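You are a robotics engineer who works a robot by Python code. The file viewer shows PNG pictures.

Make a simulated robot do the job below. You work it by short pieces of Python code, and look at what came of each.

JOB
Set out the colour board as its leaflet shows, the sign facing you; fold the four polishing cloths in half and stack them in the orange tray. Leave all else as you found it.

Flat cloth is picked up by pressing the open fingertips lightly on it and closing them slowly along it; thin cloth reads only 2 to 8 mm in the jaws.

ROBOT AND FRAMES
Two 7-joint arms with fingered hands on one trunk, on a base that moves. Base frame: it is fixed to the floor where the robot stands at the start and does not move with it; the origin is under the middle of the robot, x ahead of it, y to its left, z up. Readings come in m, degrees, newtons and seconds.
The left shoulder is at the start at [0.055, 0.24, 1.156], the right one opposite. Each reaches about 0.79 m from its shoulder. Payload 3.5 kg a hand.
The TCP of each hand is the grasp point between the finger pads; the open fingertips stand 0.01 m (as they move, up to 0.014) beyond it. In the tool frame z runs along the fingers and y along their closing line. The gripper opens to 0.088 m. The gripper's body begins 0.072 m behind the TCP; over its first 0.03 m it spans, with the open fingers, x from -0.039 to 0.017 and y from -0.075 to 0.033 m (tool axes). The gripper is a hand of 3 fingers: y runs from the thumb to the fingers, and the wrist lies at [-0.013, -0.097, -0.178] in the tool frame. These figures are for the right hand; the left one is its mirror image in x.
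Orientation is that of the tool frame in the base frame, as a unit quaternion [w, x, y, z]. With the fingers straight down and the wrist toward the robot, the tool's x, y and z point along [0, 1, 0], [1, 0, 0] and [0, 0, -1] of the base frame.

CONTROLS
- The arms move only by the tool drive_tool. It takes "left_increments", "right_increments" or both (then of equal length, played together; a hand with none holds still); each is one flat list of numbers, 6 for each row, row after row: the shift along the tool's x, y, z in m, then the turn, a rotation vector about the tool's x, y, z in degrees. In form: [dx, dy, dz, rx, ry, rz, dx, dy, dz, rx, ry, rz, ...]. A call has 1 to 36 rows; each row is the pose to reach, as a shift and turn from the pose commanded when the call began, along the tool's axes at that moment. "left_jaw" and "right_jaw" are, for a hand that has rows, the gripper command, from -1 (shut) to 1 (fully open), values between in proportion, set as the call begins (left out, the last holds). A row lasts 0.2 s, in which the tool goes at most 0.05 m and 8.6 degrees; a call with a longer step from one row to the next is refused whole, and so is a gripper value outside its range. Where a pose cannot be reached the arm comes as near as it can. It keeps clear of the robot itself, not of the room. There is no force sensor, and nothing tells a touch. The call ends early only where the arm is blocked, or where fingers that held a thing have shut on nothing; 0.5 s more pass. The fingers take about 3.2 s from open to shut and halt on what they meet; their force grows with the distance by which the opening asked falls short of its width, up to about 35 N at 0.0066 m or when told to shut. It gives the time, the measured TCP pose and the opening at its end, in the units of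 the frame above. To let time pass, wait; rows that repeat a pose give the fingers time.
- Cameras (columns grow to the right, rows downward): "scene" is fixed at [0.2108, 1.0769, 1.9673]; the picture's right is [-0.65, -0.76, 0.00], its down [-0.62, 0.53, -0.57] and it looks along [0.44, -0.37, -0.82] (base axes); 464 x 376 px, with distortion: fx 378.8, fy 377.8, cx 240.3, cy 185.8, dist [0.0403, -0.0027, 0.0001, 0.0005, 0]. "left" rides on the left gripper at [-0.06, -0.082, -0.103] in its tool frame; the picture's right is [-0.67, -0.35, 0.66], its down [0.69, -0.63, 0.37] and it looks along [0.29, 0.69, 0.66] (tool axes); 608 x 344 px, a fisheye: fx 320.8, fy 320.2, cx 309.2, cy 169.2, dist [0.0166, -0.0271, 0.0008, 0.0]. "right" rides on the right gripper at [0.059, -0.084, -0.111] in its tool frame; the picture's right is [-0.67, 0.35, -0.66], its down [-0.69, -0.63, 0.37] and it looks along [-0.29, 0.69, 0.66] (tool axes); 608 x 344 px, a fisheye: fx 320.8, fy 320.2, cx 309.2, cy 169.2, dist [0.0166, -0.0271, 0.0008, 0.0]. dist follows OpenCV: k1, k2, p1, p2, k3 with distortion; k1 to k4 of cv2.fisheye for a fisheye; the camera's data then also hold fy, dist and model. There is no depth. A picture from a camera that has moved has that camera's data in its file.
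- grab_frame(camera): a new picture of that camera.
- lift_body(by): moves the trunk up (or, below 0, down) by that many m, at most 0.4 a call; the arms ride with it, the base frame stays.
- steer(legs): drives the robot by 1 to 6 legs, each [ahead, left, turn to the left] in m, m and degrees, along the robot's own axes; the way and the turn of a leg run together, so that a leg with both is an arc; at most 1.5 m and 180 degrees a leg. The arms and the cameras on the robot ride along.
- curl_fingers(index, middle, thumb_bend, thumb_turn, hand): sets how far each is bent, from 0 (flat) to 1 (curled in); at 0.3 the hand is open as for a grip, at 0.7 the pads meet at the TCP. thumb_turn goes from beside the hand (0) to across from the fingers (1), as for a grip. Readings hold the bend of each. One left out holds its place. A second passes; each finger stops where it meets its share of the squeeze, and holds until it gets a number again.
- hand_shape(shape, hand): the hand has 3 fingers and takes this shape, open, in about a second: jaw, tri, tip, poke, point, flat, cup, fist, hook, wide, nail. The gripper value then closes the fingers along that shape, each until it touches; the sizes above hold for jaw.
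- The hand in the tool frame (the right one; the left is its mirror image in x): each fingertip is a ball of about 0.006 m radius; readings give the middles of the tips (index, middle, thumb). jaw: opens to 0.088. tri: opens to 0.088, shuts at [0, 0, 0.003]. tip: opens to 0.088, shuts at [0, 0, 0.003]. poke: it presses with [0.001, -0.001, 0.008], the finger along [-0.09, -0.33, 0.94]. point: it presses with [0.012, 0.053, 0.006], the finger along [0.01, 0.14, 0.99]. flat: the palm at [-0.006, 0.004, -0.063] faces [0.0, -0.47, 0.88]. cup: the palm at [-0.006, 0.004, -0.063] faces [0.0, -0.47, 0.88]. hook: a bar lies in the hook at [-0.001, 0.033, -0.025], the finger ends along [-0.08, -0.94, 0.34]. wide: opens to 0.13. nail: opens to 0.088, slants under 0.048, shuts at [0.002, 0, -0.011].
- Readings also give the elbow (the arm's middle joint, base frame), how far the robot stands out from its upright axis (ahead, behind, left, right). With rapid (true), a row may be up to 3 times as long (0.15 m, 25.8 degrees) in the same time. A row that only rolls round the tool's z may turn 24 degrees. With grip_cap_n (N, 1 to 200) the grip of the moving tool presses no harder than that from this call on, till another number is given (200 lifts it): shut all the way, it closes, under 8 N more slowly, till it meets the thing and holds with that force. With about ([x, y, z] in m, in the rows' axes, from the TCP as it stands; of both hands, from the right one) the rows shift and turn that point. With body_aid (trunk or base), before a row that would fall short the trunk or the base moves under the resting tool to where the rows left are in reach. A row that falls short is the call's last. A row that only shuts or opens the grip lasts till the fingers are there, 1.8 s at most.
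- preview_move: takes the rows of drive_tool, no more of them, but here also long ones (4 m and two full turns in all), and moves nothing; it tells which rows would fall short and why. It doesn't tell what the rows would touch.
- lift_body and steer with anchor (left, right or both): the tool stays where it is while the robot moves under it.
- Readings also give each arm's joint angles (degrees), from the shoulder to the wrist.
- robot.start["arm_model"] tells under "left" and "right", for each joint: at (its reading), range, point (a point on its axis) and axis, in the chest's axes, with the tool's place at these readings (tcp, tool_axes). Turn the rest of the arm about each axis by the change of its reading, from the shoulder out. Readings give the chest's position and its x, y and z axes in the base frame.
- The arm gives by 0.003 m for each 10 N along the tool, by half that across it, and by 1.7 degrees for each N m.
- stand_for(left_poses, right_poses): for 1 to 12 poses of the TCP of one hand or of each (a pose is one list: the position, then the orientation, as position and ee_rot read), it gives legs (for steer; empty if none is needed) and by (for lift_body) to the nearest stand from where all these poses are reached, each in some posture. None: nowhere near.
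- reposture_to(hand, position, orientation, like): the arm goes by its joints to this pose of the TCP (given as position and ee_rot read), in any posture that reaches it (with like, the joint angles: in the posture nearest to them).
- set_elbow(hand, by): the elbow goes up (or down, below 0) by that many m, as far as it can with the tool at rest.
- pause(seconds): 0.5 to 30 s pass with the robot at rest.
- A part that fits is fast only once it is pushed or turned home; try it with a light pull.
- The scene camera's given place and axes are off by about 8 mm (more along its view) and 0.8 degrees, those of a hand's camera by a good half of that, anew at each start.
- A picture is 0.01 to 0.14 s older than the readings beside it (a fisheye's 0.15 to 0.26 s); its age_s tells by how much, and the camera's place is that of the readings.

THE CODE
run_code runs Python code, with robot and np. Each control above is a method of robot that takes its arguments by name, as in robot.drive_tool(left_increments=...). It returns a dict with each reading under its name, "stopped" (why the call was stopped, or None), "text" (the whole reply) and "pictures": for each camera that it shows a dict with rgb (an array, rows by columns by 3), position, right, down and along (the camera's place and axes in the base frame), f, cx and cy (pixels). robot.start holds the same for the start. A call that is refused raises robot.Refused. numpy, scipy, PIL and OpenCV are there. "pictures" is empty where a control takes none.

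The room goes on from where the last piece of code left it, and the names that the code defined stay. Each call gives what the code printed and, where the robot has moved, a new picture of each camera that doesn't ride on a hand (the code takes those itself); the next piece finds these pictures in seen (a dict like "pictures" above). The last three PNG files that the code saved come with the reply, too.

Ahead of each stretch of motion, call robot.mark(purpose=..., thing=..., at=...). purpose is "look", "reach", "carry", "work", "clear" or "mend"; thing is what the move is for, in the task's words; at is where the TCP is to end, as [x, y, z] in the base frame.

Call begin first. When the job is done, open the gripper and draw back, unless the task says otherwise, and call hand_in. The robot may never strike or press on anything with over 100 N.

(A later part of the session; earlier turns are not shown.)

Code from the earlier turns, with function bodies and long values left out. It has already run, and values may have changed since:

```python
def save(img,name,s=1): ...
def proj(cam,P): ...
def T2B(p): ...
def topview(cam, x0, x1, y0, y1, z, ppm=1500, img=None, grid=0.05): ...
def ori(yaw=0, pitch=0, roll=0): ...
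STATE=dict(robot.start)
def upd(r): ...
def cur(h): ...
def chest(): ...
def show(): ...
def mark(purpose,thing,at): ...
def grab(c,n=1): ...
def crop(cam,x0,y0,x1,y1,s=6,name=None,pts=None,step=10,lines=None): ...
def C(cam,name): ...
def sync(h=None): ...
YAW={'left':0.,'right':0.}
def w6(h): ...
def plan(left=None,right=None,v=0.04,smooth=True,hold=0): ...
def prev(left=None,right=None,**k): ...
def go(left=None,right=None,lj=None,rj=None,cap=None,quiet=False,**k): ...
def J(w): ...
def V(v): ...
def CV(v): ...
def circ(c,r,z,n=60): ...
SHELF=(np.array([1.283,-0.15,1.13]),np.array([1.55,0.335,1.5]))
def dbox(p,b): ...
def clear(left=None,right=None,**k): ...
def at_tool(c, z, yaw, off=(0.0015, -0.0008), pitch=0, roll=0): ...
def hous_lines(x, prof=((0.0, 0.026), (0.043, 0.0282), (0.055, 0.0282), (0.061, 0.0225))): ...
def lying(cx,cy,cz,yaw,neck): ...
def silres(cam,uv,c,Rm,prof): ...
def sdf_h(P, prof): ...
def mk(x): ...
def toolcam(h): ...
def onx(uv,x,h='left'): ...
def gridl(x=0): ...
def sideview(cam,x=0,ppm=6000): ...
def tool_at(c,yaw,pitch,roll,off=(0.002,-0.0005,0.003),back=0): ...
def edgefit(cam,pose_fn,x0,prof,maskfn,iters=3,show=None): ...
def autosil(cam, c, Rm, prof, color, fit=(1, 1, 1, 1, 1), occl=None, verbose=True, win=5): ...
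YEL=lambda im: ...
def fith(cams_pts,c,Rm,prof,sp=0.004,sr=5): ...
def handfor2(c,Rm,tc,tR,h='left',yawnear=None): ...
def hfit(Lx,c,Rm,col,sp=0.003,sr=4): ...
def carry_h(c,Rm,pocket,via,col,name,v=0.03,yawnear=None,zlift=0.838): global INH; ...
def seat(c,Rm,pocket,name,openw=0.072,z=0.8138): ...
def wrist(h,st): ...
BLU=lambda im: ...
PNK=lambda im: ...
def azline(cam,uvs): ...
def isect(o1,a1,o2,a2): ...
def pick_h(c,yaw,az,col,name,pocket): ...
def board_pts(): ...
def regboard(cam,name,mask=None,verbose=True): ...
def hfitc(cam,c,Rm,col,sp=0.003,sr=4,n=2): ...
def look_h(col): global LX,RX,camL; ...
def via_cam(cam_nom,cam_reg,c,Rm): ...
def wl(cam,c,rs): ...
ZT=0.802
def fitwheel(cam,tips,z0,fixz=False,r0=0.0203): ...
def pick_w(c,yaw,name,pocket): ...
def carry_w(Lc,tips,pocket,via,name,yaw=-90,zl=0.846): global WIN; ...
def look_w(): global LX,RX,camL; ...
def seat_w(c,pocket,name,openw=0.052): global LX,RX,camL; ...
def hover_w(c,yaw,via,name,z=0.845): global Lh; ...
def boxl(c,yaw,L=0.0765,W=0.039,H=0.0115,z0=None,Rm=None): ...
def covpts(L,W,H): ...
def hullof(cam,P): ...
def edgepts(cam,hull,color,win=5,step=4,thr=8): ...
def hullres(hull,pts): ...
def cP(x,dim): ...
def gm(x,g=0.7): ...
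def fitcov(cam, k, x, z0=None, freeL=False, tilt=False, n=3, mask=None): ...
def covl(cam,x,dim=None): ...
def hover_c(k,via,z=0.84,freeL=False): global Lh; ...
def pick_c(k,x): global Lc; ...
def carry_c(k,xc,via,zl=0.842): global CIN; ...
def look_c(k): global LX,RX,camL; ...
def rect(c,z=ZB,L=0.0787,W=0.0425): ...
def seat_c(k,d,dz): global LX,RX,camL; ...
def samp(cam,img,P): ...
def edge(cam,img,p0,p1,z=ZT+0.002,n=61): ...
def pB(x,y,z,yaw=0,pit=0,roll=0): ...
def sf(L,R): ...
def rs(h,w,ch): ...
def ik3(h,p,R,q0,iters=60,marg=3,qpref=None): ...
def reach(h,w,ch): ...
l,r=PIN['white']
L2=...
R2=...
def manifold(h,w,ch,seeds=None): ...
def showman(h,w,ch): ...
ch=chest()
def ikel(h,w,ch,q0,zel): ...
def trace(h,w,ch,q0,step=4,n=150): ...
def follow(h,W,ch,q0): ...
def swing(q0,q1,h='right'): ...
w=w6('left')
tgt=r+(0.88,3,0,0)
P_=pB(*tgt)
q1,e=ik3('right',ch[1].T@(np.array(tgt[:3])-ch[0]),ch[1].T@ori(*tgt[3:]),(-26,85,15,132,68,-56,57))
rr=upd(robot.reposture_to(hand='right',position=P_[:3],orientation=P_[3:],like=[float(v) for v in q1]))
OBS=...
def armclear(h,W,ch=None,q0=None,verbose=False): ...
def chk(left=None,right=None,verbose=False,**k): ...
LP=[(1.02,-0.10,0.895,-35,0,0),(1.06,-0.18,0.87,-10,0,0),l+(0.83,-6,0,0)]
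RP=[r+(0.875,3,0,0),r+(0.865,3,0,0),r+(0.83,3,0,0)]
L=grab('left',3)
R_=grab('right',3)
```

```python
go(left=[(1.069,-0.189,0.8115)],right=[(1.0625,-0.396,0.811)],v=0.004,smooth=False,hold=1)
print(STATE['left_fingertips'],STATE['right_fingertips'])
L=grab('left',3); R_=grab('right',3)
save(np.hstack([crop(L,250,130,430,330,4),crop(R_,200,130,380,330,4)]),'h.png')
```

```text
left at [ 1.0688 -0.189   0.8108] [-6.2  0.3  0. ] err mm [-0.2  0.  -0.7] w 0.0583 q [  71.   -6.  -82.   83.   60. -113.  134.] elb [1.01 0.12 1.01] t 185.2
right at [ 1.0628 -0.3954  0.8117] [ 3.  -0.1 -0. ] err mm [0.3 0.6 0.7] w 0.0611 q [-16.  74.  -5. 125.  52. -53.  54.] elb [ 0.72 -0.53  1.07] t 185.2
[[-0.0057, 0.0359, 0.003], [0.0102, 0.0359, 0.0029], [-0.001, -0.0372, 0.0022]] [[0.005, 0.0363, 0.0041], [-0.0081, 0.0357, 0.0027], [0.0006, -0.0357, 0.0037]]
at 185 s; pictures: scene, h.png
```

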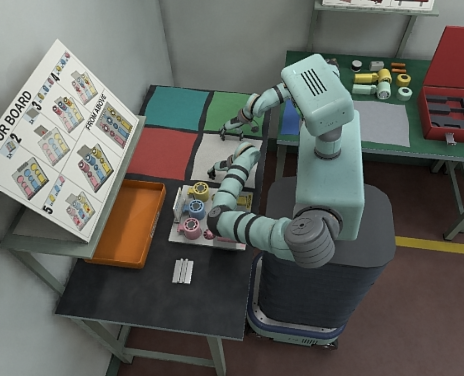

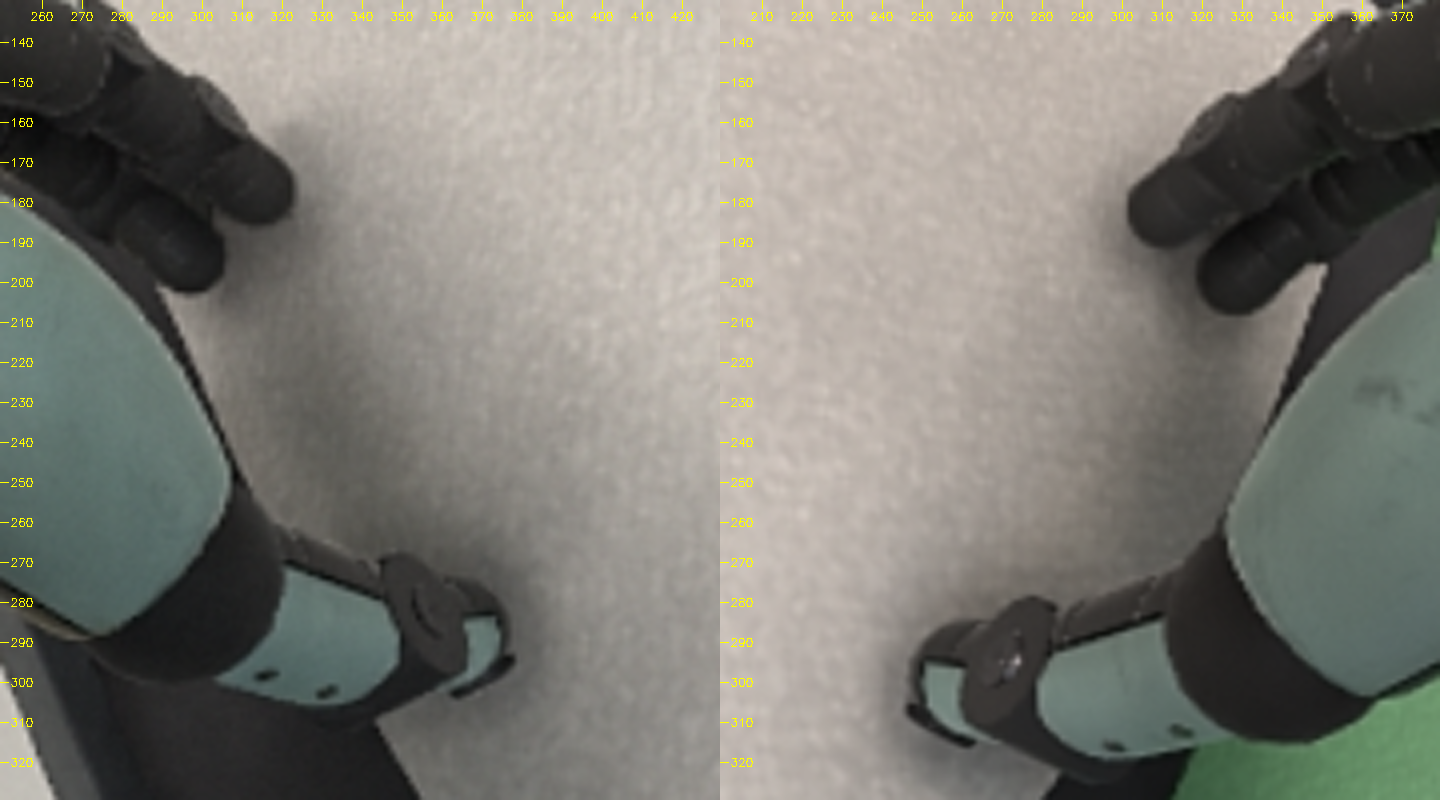

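```python
mark('work','white polishing cloth',(1.069,-0.189,0.8103))
go(left=[(1.069,-0.189,0.8105)],right=[(1.0625,-0.396,0.8098)],v=0.004,smooth=False,hold=10,lj=-1,rj=-1)
print(STATE['left_fingertips'],STATE['right_fingertips'])
L=grab('left',3); R_=grab('right',3)
save(np.hstack([L['rgb'],R_['rgb']]),'a.png')
save(np.hstack([crop(L,250,130,430,330,4),crop(R_,200,130,380,330,4)]),'h.png')
```

```text
left at [ 1.0679 -0.1891  0.8114] [-6.3  0.1 -0.1] err mm [-1.1 -0.1  0.9] w 0.0099 q [  73.   -6.  -83.   83.   61. -112.  135.] elb [1.01 0.12 1.02] t 187.9
right at [ 1.0633 -0.3949  0.8121] [ 3.1  0.  -0.1] err mm [0.8 1.1 2.3] w 0.0 q [-16.  74.  -5. 125.  52. -53.  54.] elb [ 0.72 -0.53  1.07] t 187.9
[[-0.0056, 0.0122, 0.0027], [0.0091, 0.0101, 0.0035], [-0.0004, -0.0149, 0.0027]] [[0.0049, 0.0008, 0.0027], [-0.0092, 0.0072, 0.0046], [0.0006, -0.0123, 0.0041]]
at 188 s; pictures: scene, a.png, h.png
```

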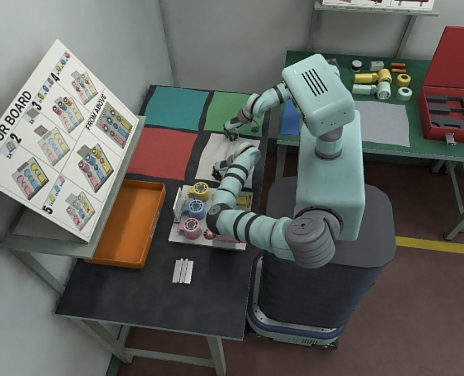

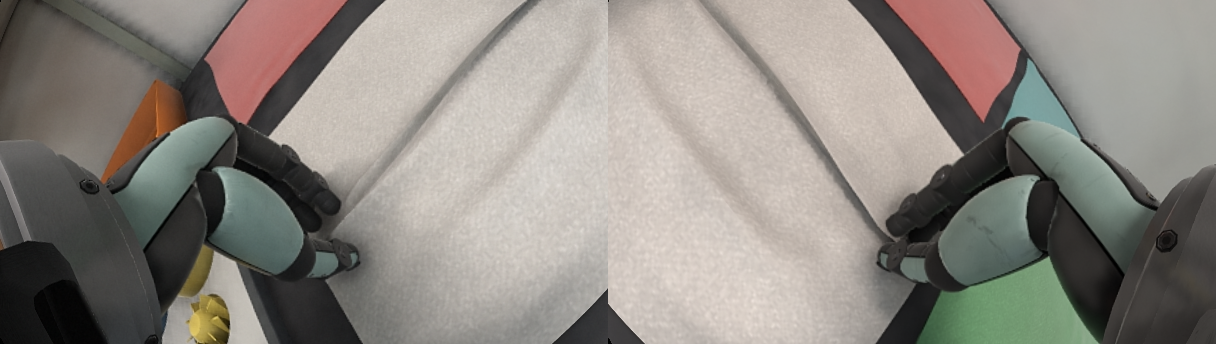

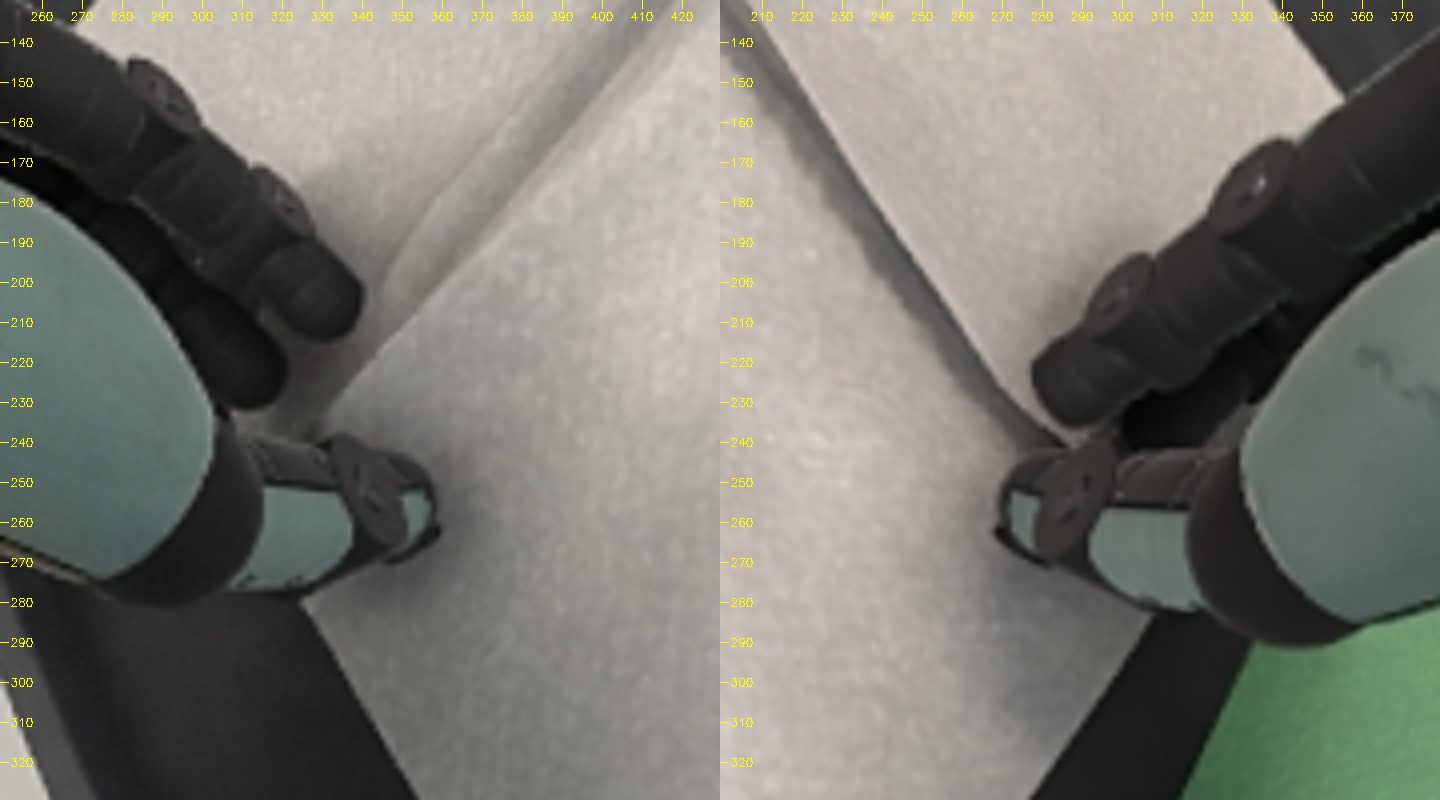

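```python
L=grab('left',6); R_=grab('right',6); S=grab('scene',6)
def st(img,lo=1,hi=99.5):
    g=img.astype(float); a,b=np.percentile(g,[lo,hi]); return np.clip((g-a)/(b-a)*255,0,255).astype(np.uint8)
save(np.hstack([topview(C(c_,n_),0.9,1.25,-0.47,-0.1,ZT+0.002,1800) for c_,n_ in((L,'left'),(R_,'right'))]),'t.png')
save(np.hstack([crop(L,280,170,400,290,6),crop(R_,230,170,350,290,6)]),'h.png')
crop(S,170,100,290,210,8,'s.png')
```

```text
at 189 s; pictures: t.png, h.png, s.png
```

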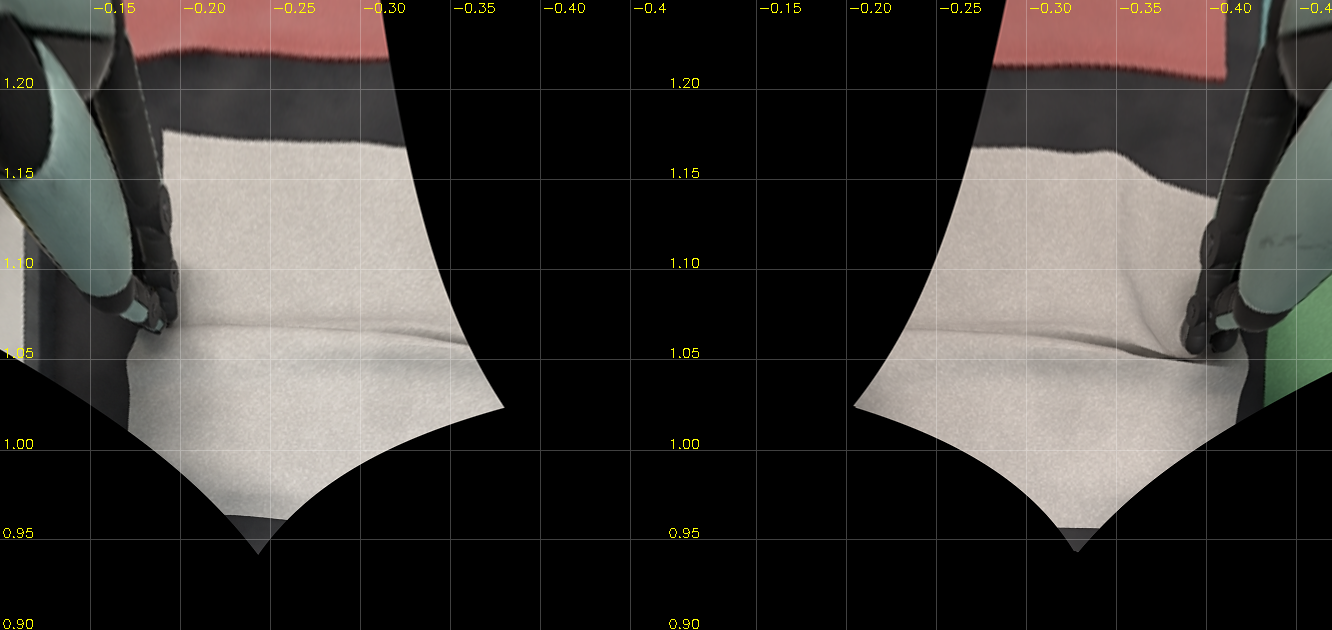

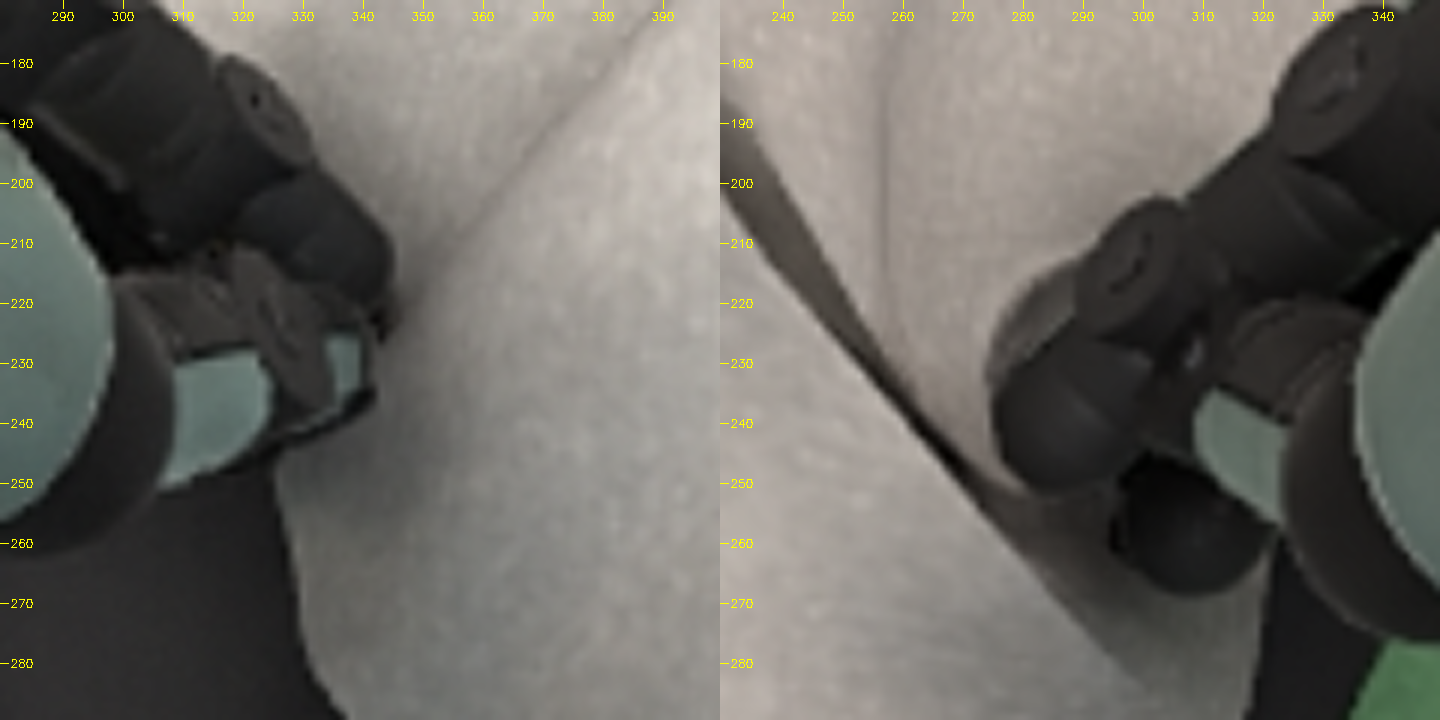

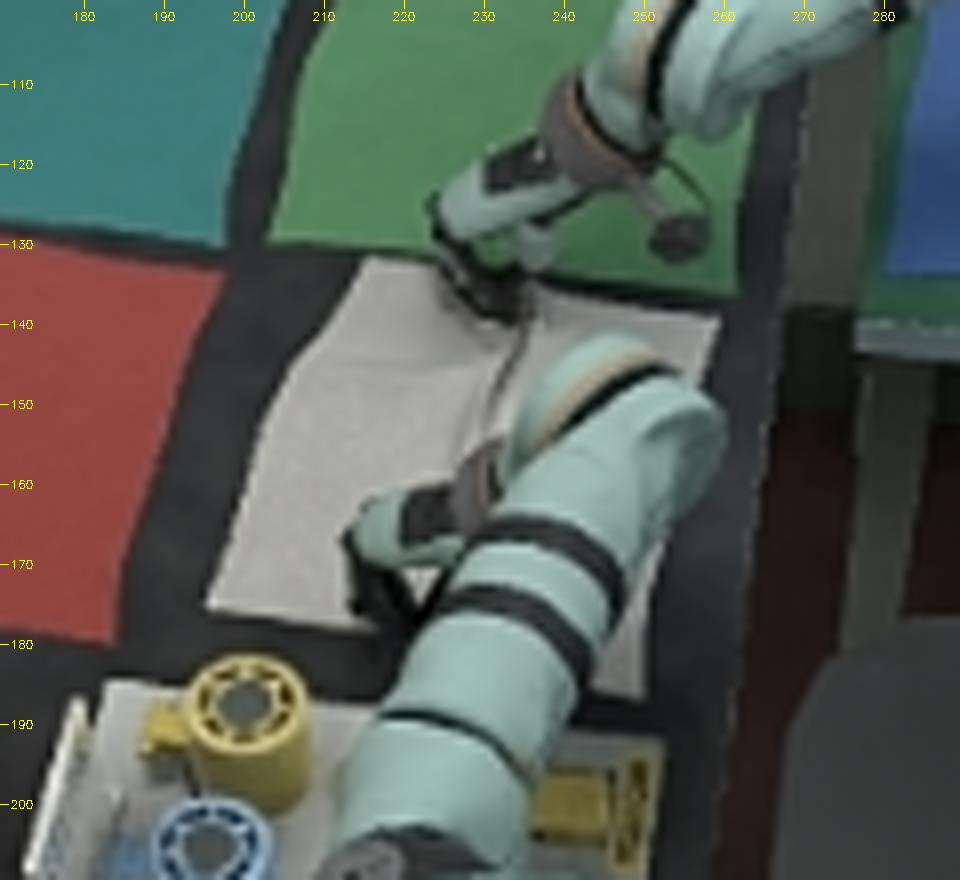

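```python
g=robot.grab_frame(camera='left'); print(g['text'][:1500]); print(g.keys())
```

```text
taken
dict_keys(['stopped', 'text', 'taken', 'pictures'])
at 189 s; pictures: none, as the robot has not moved
```

```python
r_=upd(robot.pause(seconds=0.5)); print(r_['text'])
L=grab('left',6); R_=grab('right',6)
save(np.hstack([crop(L,280,170,400,290,6),crop(R_,230,170,350,290,6)]),'h.png')
```

```text
time: 189.8
left_position: [0.9243, 0.5699, 0.8114]
left_ee_rot: [0.001, 0.459, 0.889, 0.002]
left_gripper_width: 0.0
left_shape: jaw
left_bend: [0.69, 0.72, 0.7, 1.0]
left_fingertips: [[-0.0059, 0.0028, 0.0047], [0.01, -0.002, 0.0038], [0.001, 0.003, 0.0023]]
left_joint angles: [72.8, -5.6, -82.7, 83.2, 60.7, -111.8, 134.7]
left_elbow: [0.679, 0.764, 1.022]
right_position: [1.0568, 0.4118, 0.8104]
right_ee_rot: [0.0, 0.385, 0.923, -0.001]
right_gripper_width: 0.0
right_shape: jaw
right_bend: [0.74, 0.76, 0.77, 1.0]
right_fingertips: [[0.004, -0.0075, -0.0002], [-0.0081, -0.0082, -0.0029], [-0.0002, 0.0055, -0.002]]
right_joint angles: [-15.6, 73.7, -5.4, 125.0, 52.0, -52.6, 53.9]
right_elbow: [0.889, 0.081, 1.073]
trunk travel left (down, up): [-0.237, 0.218]
robot x, y, heading: [0.5291, 0.4697, 41.5]
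stands out: [0.4, 0.26, 0.31, 0.6]
chest position: [0.5378, 0.4738, 1.1605]
chest axes: [[0.7444, 0.6555, -0.1274], [-0.6607, 0.7506, 0.002], [0.097, 0.0827, 0.9918]]
at 190 s; pictures: scene, h.png
```

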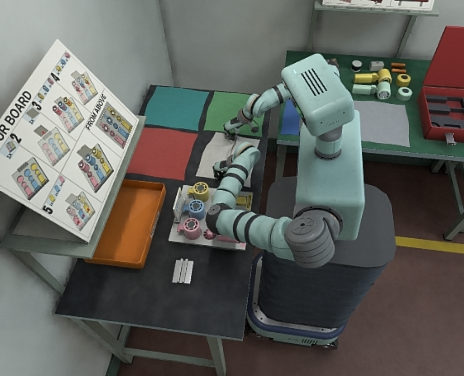

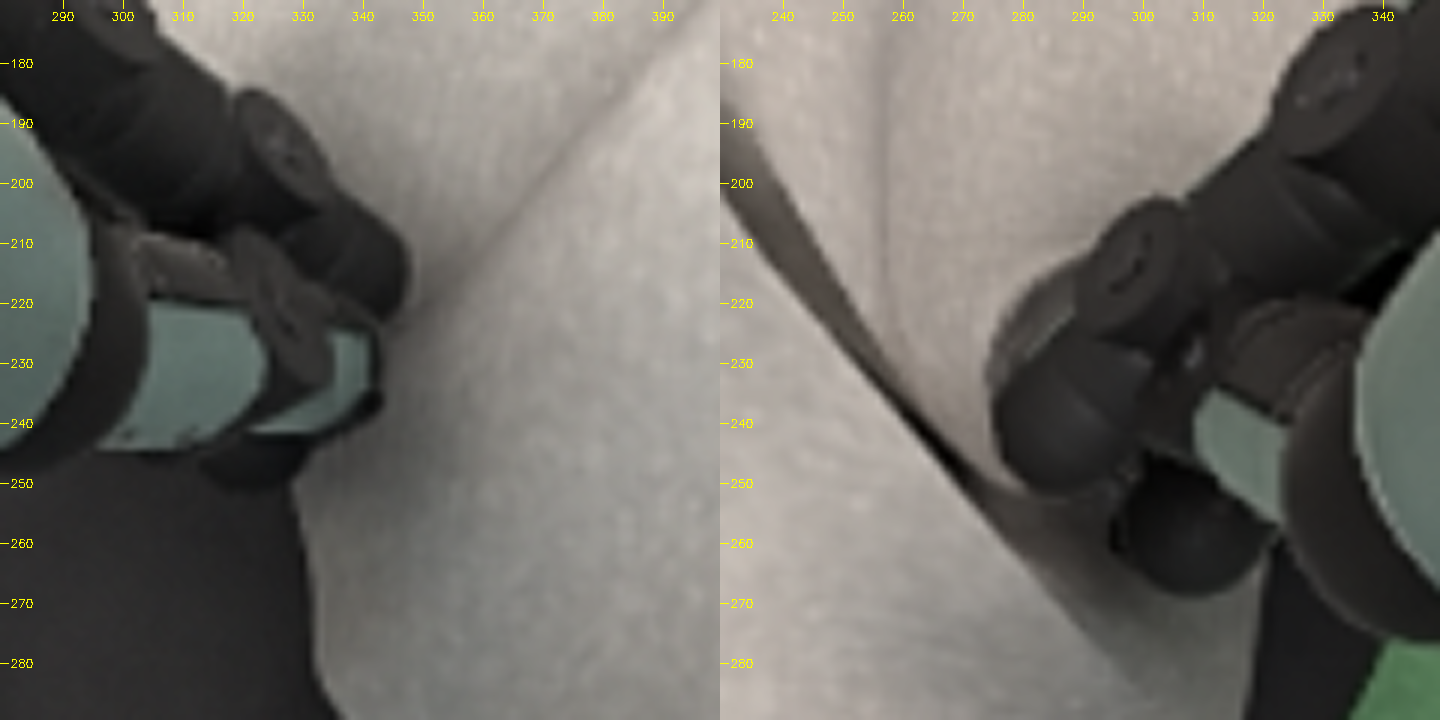

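```python
mark('work','white polishing cloth',(1.069,-0.189,0.96))
go(left=[(1.069,-0.189,0.84)],right=[(1.0625,-0.396,0.84)],v=0.008,smooth=False,hold=1)
print(STATE['left_fingertips'],STATE['right_fingertips'])
L=grab('left',3); R_=grab('right',3)
save(np.hstack([L['rgb'],R_['rgb']]),'a.png')
save(np.hstack([crop(L,250,130,430,330,4),crop(R_,200,130,380,330,4)]),'h.png')
```

```text
left at [ 1.0685 -0.1895  0.8393] [-6.2  0.3  0. ] err mm [-0.5 -0.5 -0.7] w 0.0 q [  82.   -4.  -85.   87.   70. -112.  140.] elb [1.03 0.11 1.06] t 191.4
right at [ 1.0628 -0.3956  0.8406] [ 3.  -0.1 -0. ] err mm [0.3 0.4 0.6] w 0.0 q [-18.  79.   0. 128.  56. -54.  56.] elb [ 0.72 -0.54  1.1 ] t 191.4
[[-0.0059, -0.0014, 0.0013], [0.0091, -0.0052, -0.0012], [0.0017, 0.0106, -0.0037]] [[0.0033, -0.0038, -0.0016], [-0.0091, -0.0061, -0.0029], [-0.0031, 0.0066, -0.002]]
at 191 s; pictures: scene, a.png, h.png
```

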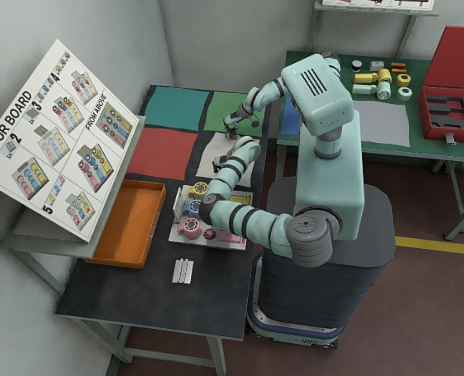

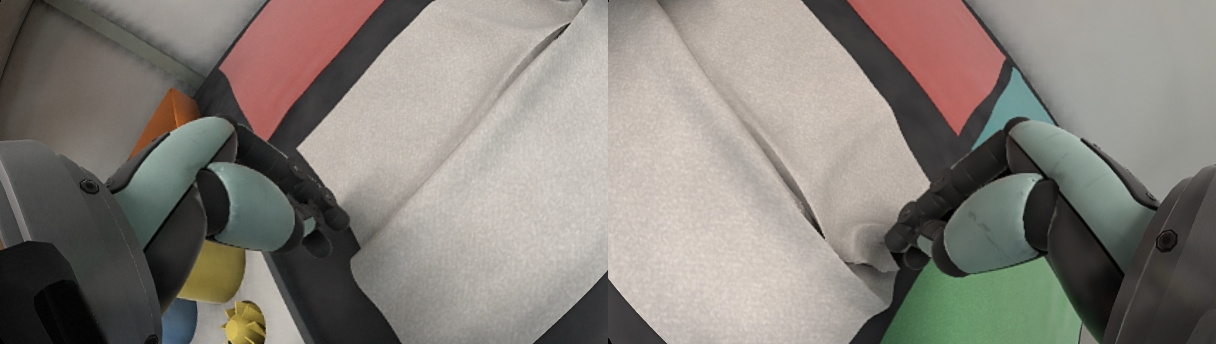

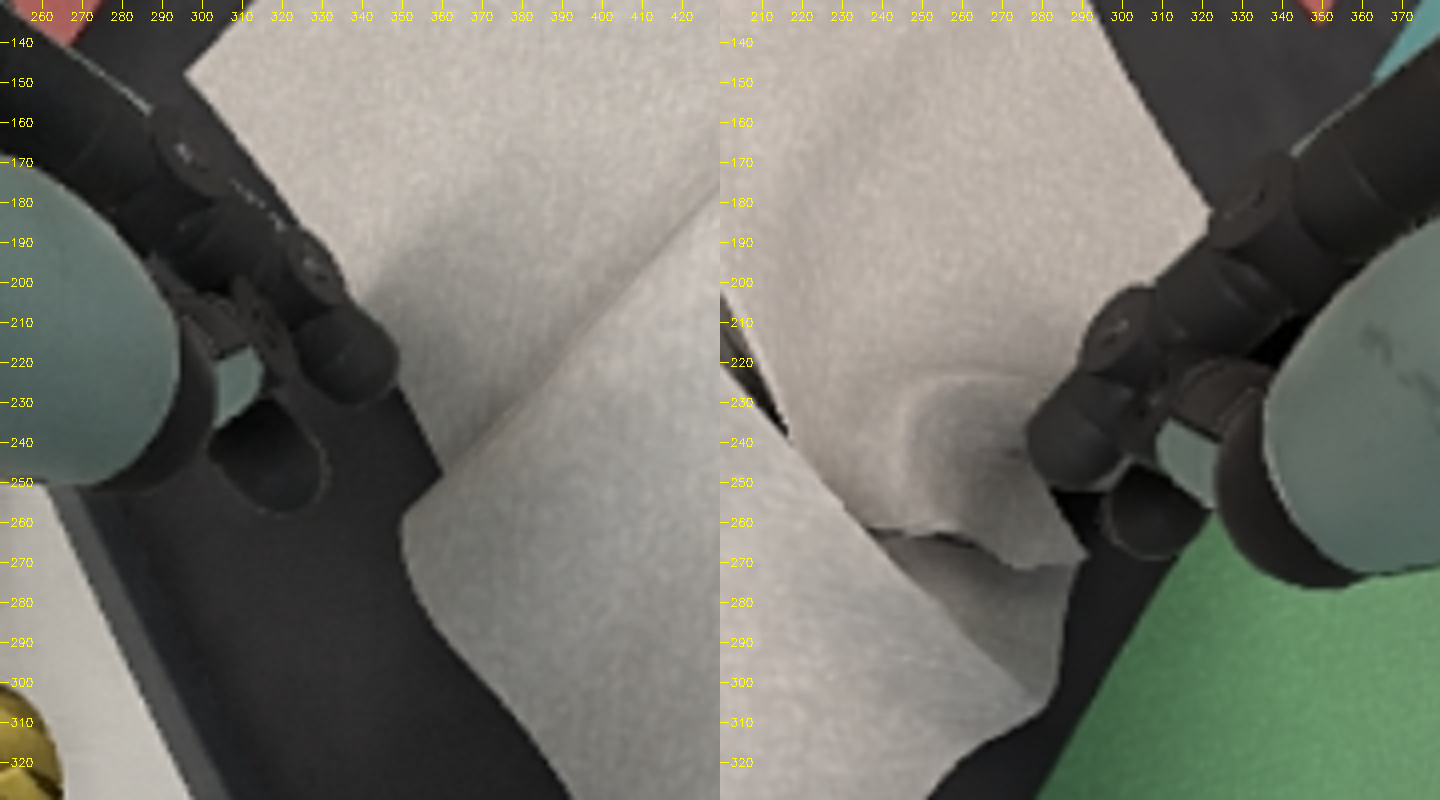

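```python
L=grab('left',8); R_=grab('right',8); S=grab('scene',8)
def enh(img):
    g=img.astype(float); return np.clip((g-90)*2.0,0,255).astype(np.uint8)
save(enh(crop(L,280,0,608,344,3)),'l.png'); save(enh(crop(R_,0,0,340,344,3)),'r.png')
save(np.hstack([topview(C(c_,n_),0.9,1.25,-0.47,-0.1,ZT+0.004,1500) for c_,n_ in((L,'left'),(R_,'right'),(S,'scene'))]),'t.png')
```

```text
at 191 s; pictures: l.png, r.png, t.png
```

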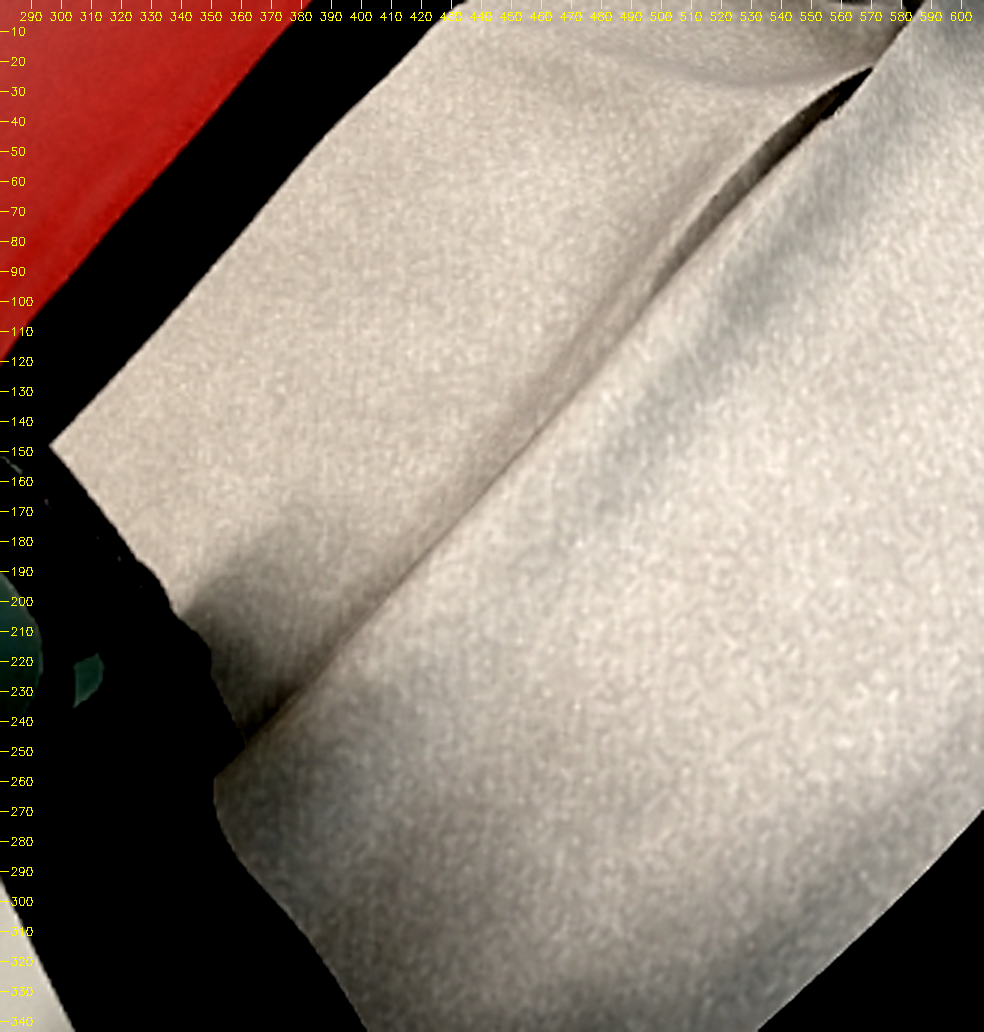

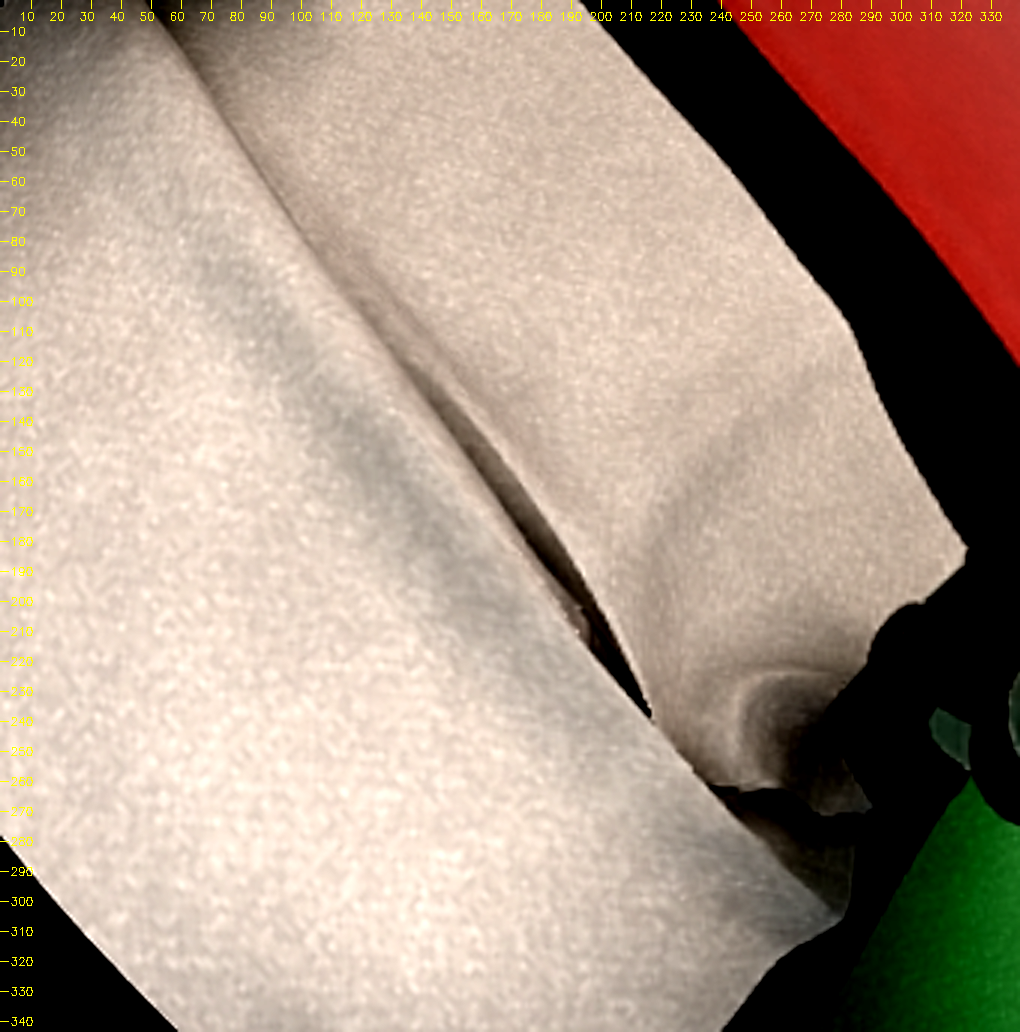

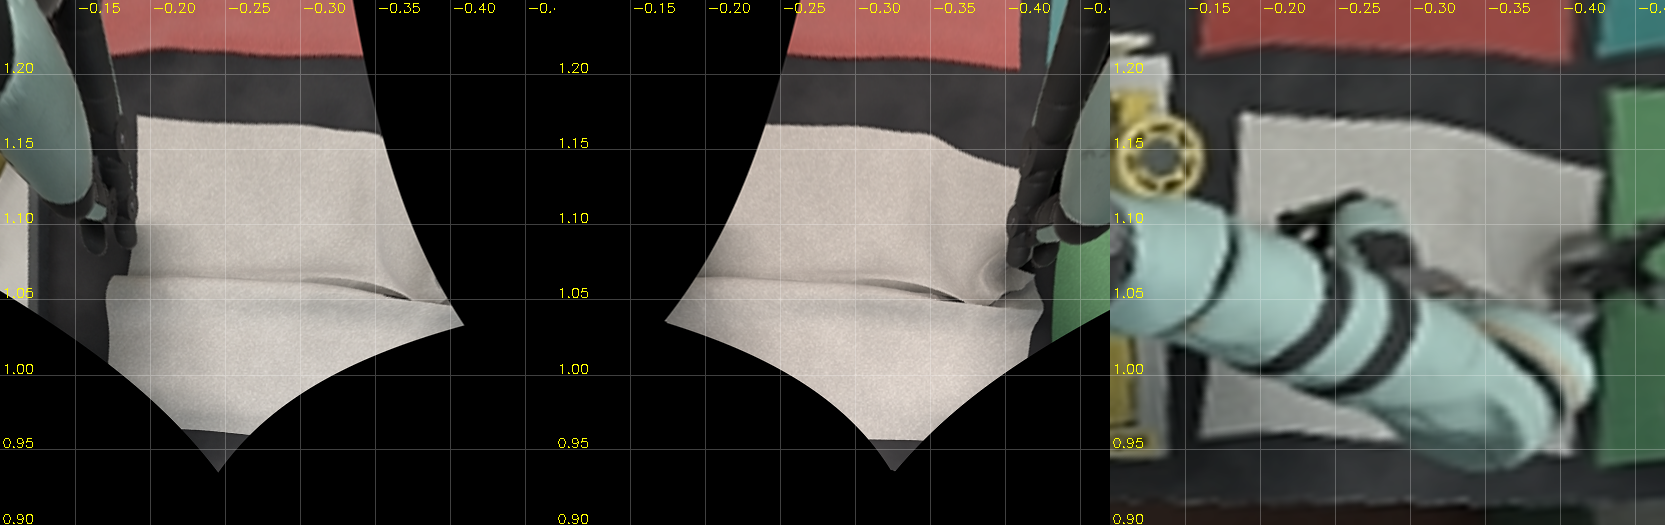

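```python
crop(S,205,115,255,160,20,'s.png')
def gam(img,g=0.6): return (255*(img/255.)**g).astype(np.uint8)
save(gam(crop(R_,200,190,340,330,7)),'r.png'); save(gam(crop(L,490,0,608,70,9)),'l.png')
p,R=cur('right'); tips=np.array(STATE['right_fingertips'])@R.T+p; print(tips, proj(C(L,'left'),T2B(tips)), proj(C(S,'scene'),T2B(tips)))
```

```text
[[ 1.0589 -0.3925  0.8422]
 [ 1.0572 -0.405   0.8435]
 [ 1.0696 -0.3983  0.8426]] [[557.2438 -43.8657]
 [564.9112 -54.6373]
 [545.1431 -52.7491]] [[232.0406 133.4815]
 [232.861  131.0853]
 [229.6505 132.1386]]
at 191 s; pictures: s.png, r.png, l.png
```

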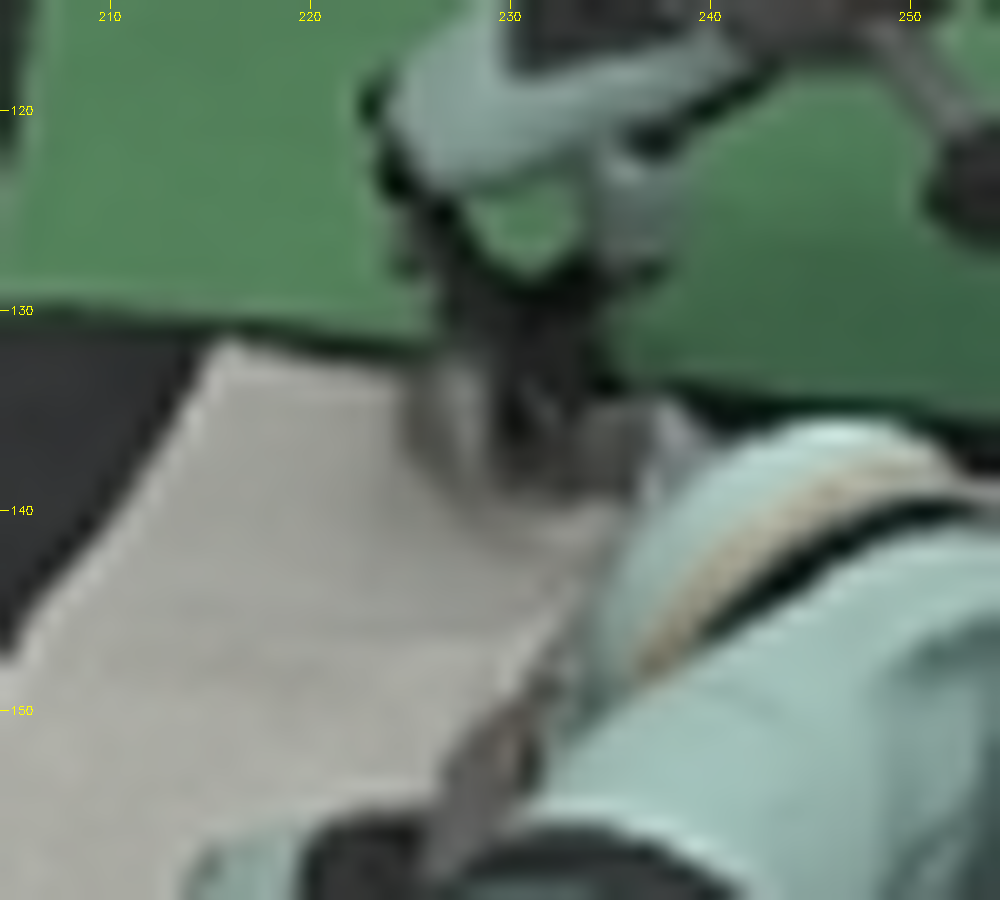

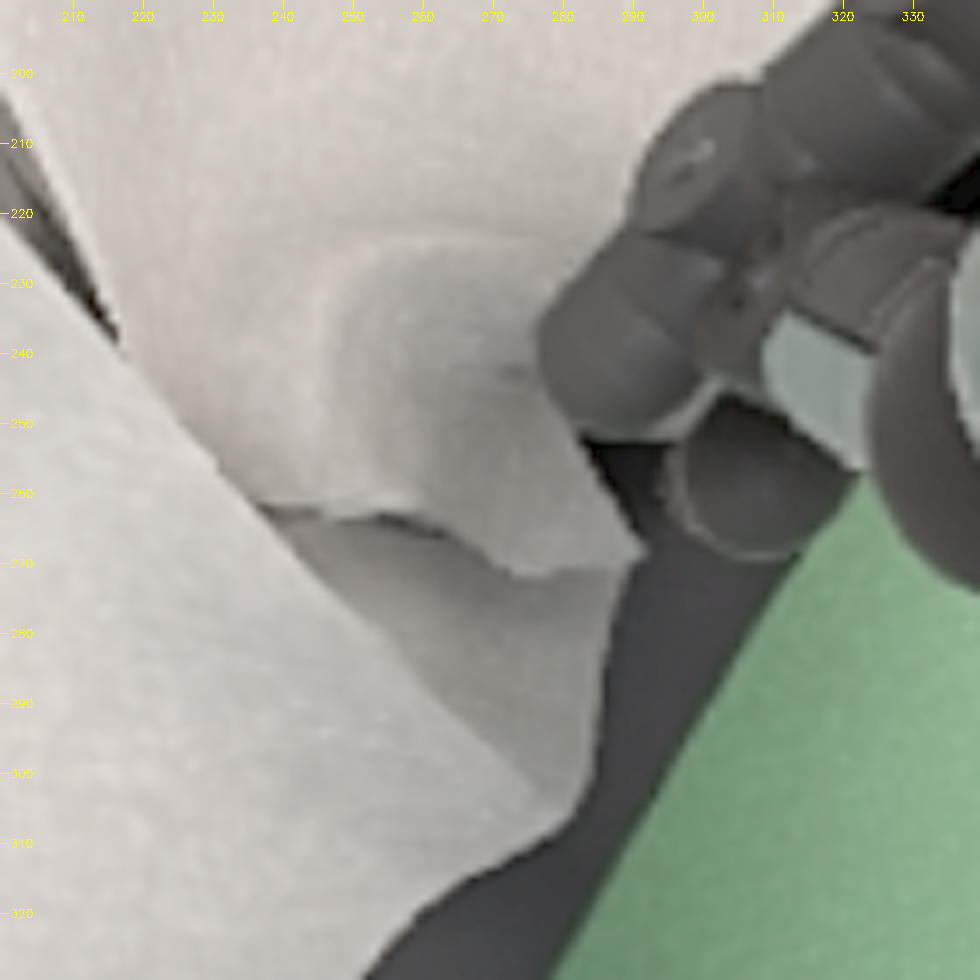

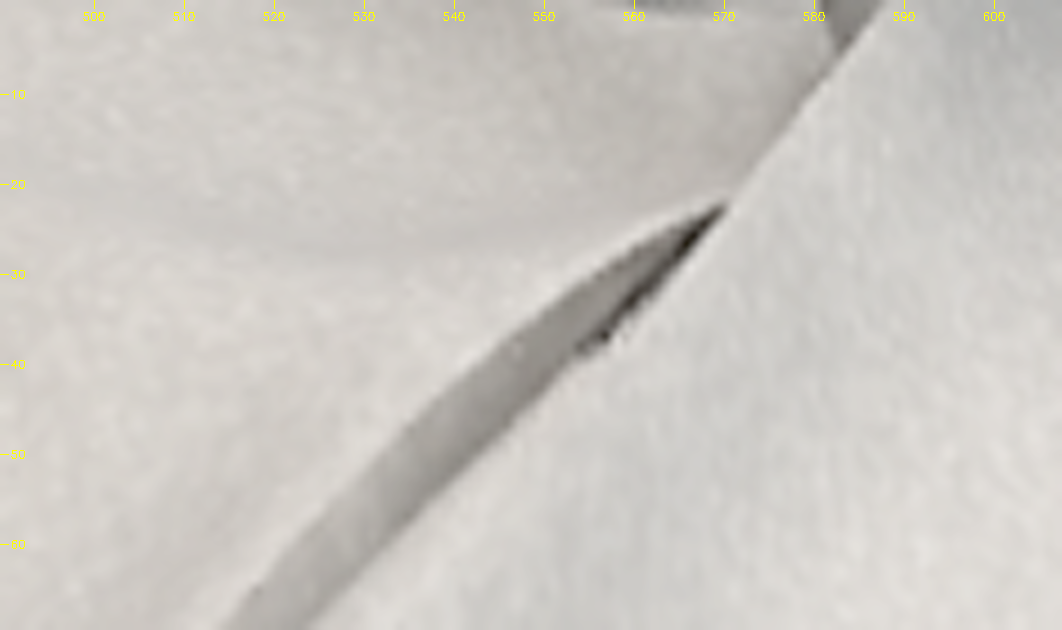

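```python
mark('mend','white polishing cloth',(1.178,-0.195,0.812))
LP=[(1.11,-0.205,0.84),(1.143,-0.216,0.825),(1.143,-0.216,0.812,V(0.005))]
RP=[(1.09,-0.396,0.84),(1.11,-0.398,0.825),(1.11,-0.398,0.8118,V(0.005))]
r_=chk(left=LP+[(1.178,-0.195,0.812)],right=RP+[(1.17,-0.396,0.812)])
go(left=LP,right=RP,lj=J(0.02),rj=J(0.02),cap=7,v=0.02,hold=1)
print(STATE['left_fingertips'],STATE['right_fingertips'])
L0=grab('left',2); R0=grab('right',2)
go(left=[(1.176,-0.196,0.812)],right=[(1.169,-0.396,0.8118)],v=0.008,hold=1)
print(STATE['left_fingertips'],STATE['right_fingertips'])
L=grab('left',3); R_=grab('right',3); S=grab('scene',4)
save(np.vstack([np.hstack([L0['rgb'],R0['rgb']]),np.hstack([L['rgb'],R_['rgb']])]),'a.png')
save(np.hstack([topview(C(c_,n_),0.9,1.25,-0.47,-0.1,ZT+0.002,1500) for c_,n_ in((L,'left'),(R_,'right'),(S,'scene'))]),'t.png')
```

```text
left {'sign': (0.093, 'flange', 7), 'hous': (0.034, 'flange', 7), 'shelf': (0.198, 'fore', 7), 'table': (0.059, 'knuckle', 7)} maxerr 0.0002 elbow zmin 1.062
right {'sign': (0.278, 'cam', 7), 'hous': (0.205, 'cam', 7), 'shelf': (0.318, 'fore', 7), 'table': (0.059, 'knuckle', 7)} maxerr 0.0002 elbow zmin 1.035
8 rows: every row is in reach
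left 
left at [ 1.1428 -0.2162  0.8115] [-6.2  0.2 -0.2] err mm [-0.2 -0.2 -0.5] w 0.0201 q [ 84. -10. -86.  62.  63. -90. 121.] elb [1.02 0.08 1.07] t 193.5
right at [ 1.1108 -0.3972  0.8122] [ 3.  -0.1 -0. ] err mm [0.8 0.8 0.4] w 0.0198 q [ -3.  73. -12. 118.  57. -55.  52.] elb [ 0.76 -0.53  1.06] t 193.5
[[-0.0053, 0.0163, 0.0024], [0.0104, 0.016, 0.0032], [-0.0005, -0.0169, 0.0029]] [[0.0054, 0.016, 0.0037], [-0.0087, 0.0161, 0.0025], [-0.0002, -0.0167, 0.0027]]
left at [ 1.1759 -0.1964  0.8113] [-6.2  0.2 -0.2] err mm [-0.1 -0.4 -0.7] w 0.0201 q [ 84.  -6. -86.  61.  62. -86. 116.] elb [1.03 0.1  1.07] t 195.5
right at [ 1.1686 -0.3953  0.8125] [ 3.  -0.1 -0. ] err mm [-0.4  0.7  0.7] w 0.0195 q [ 12.  68. -19. 108.  62. -59.  48.] elb [ 0.81 -0.52  1.04] t 195.5
[[-0.0053, 0.0163, 0.0024], [0.0104, 0.016, 0.0032], [-0.0005, -0.0169, 0.0029]] [[0.0054, 0.016, 0.0037], [-0.0087, 0.0161, 0.0025], [-0.0002, -0.0167, 0.0027]]
at 196 s; pictures: scene, a.png, t.png
```

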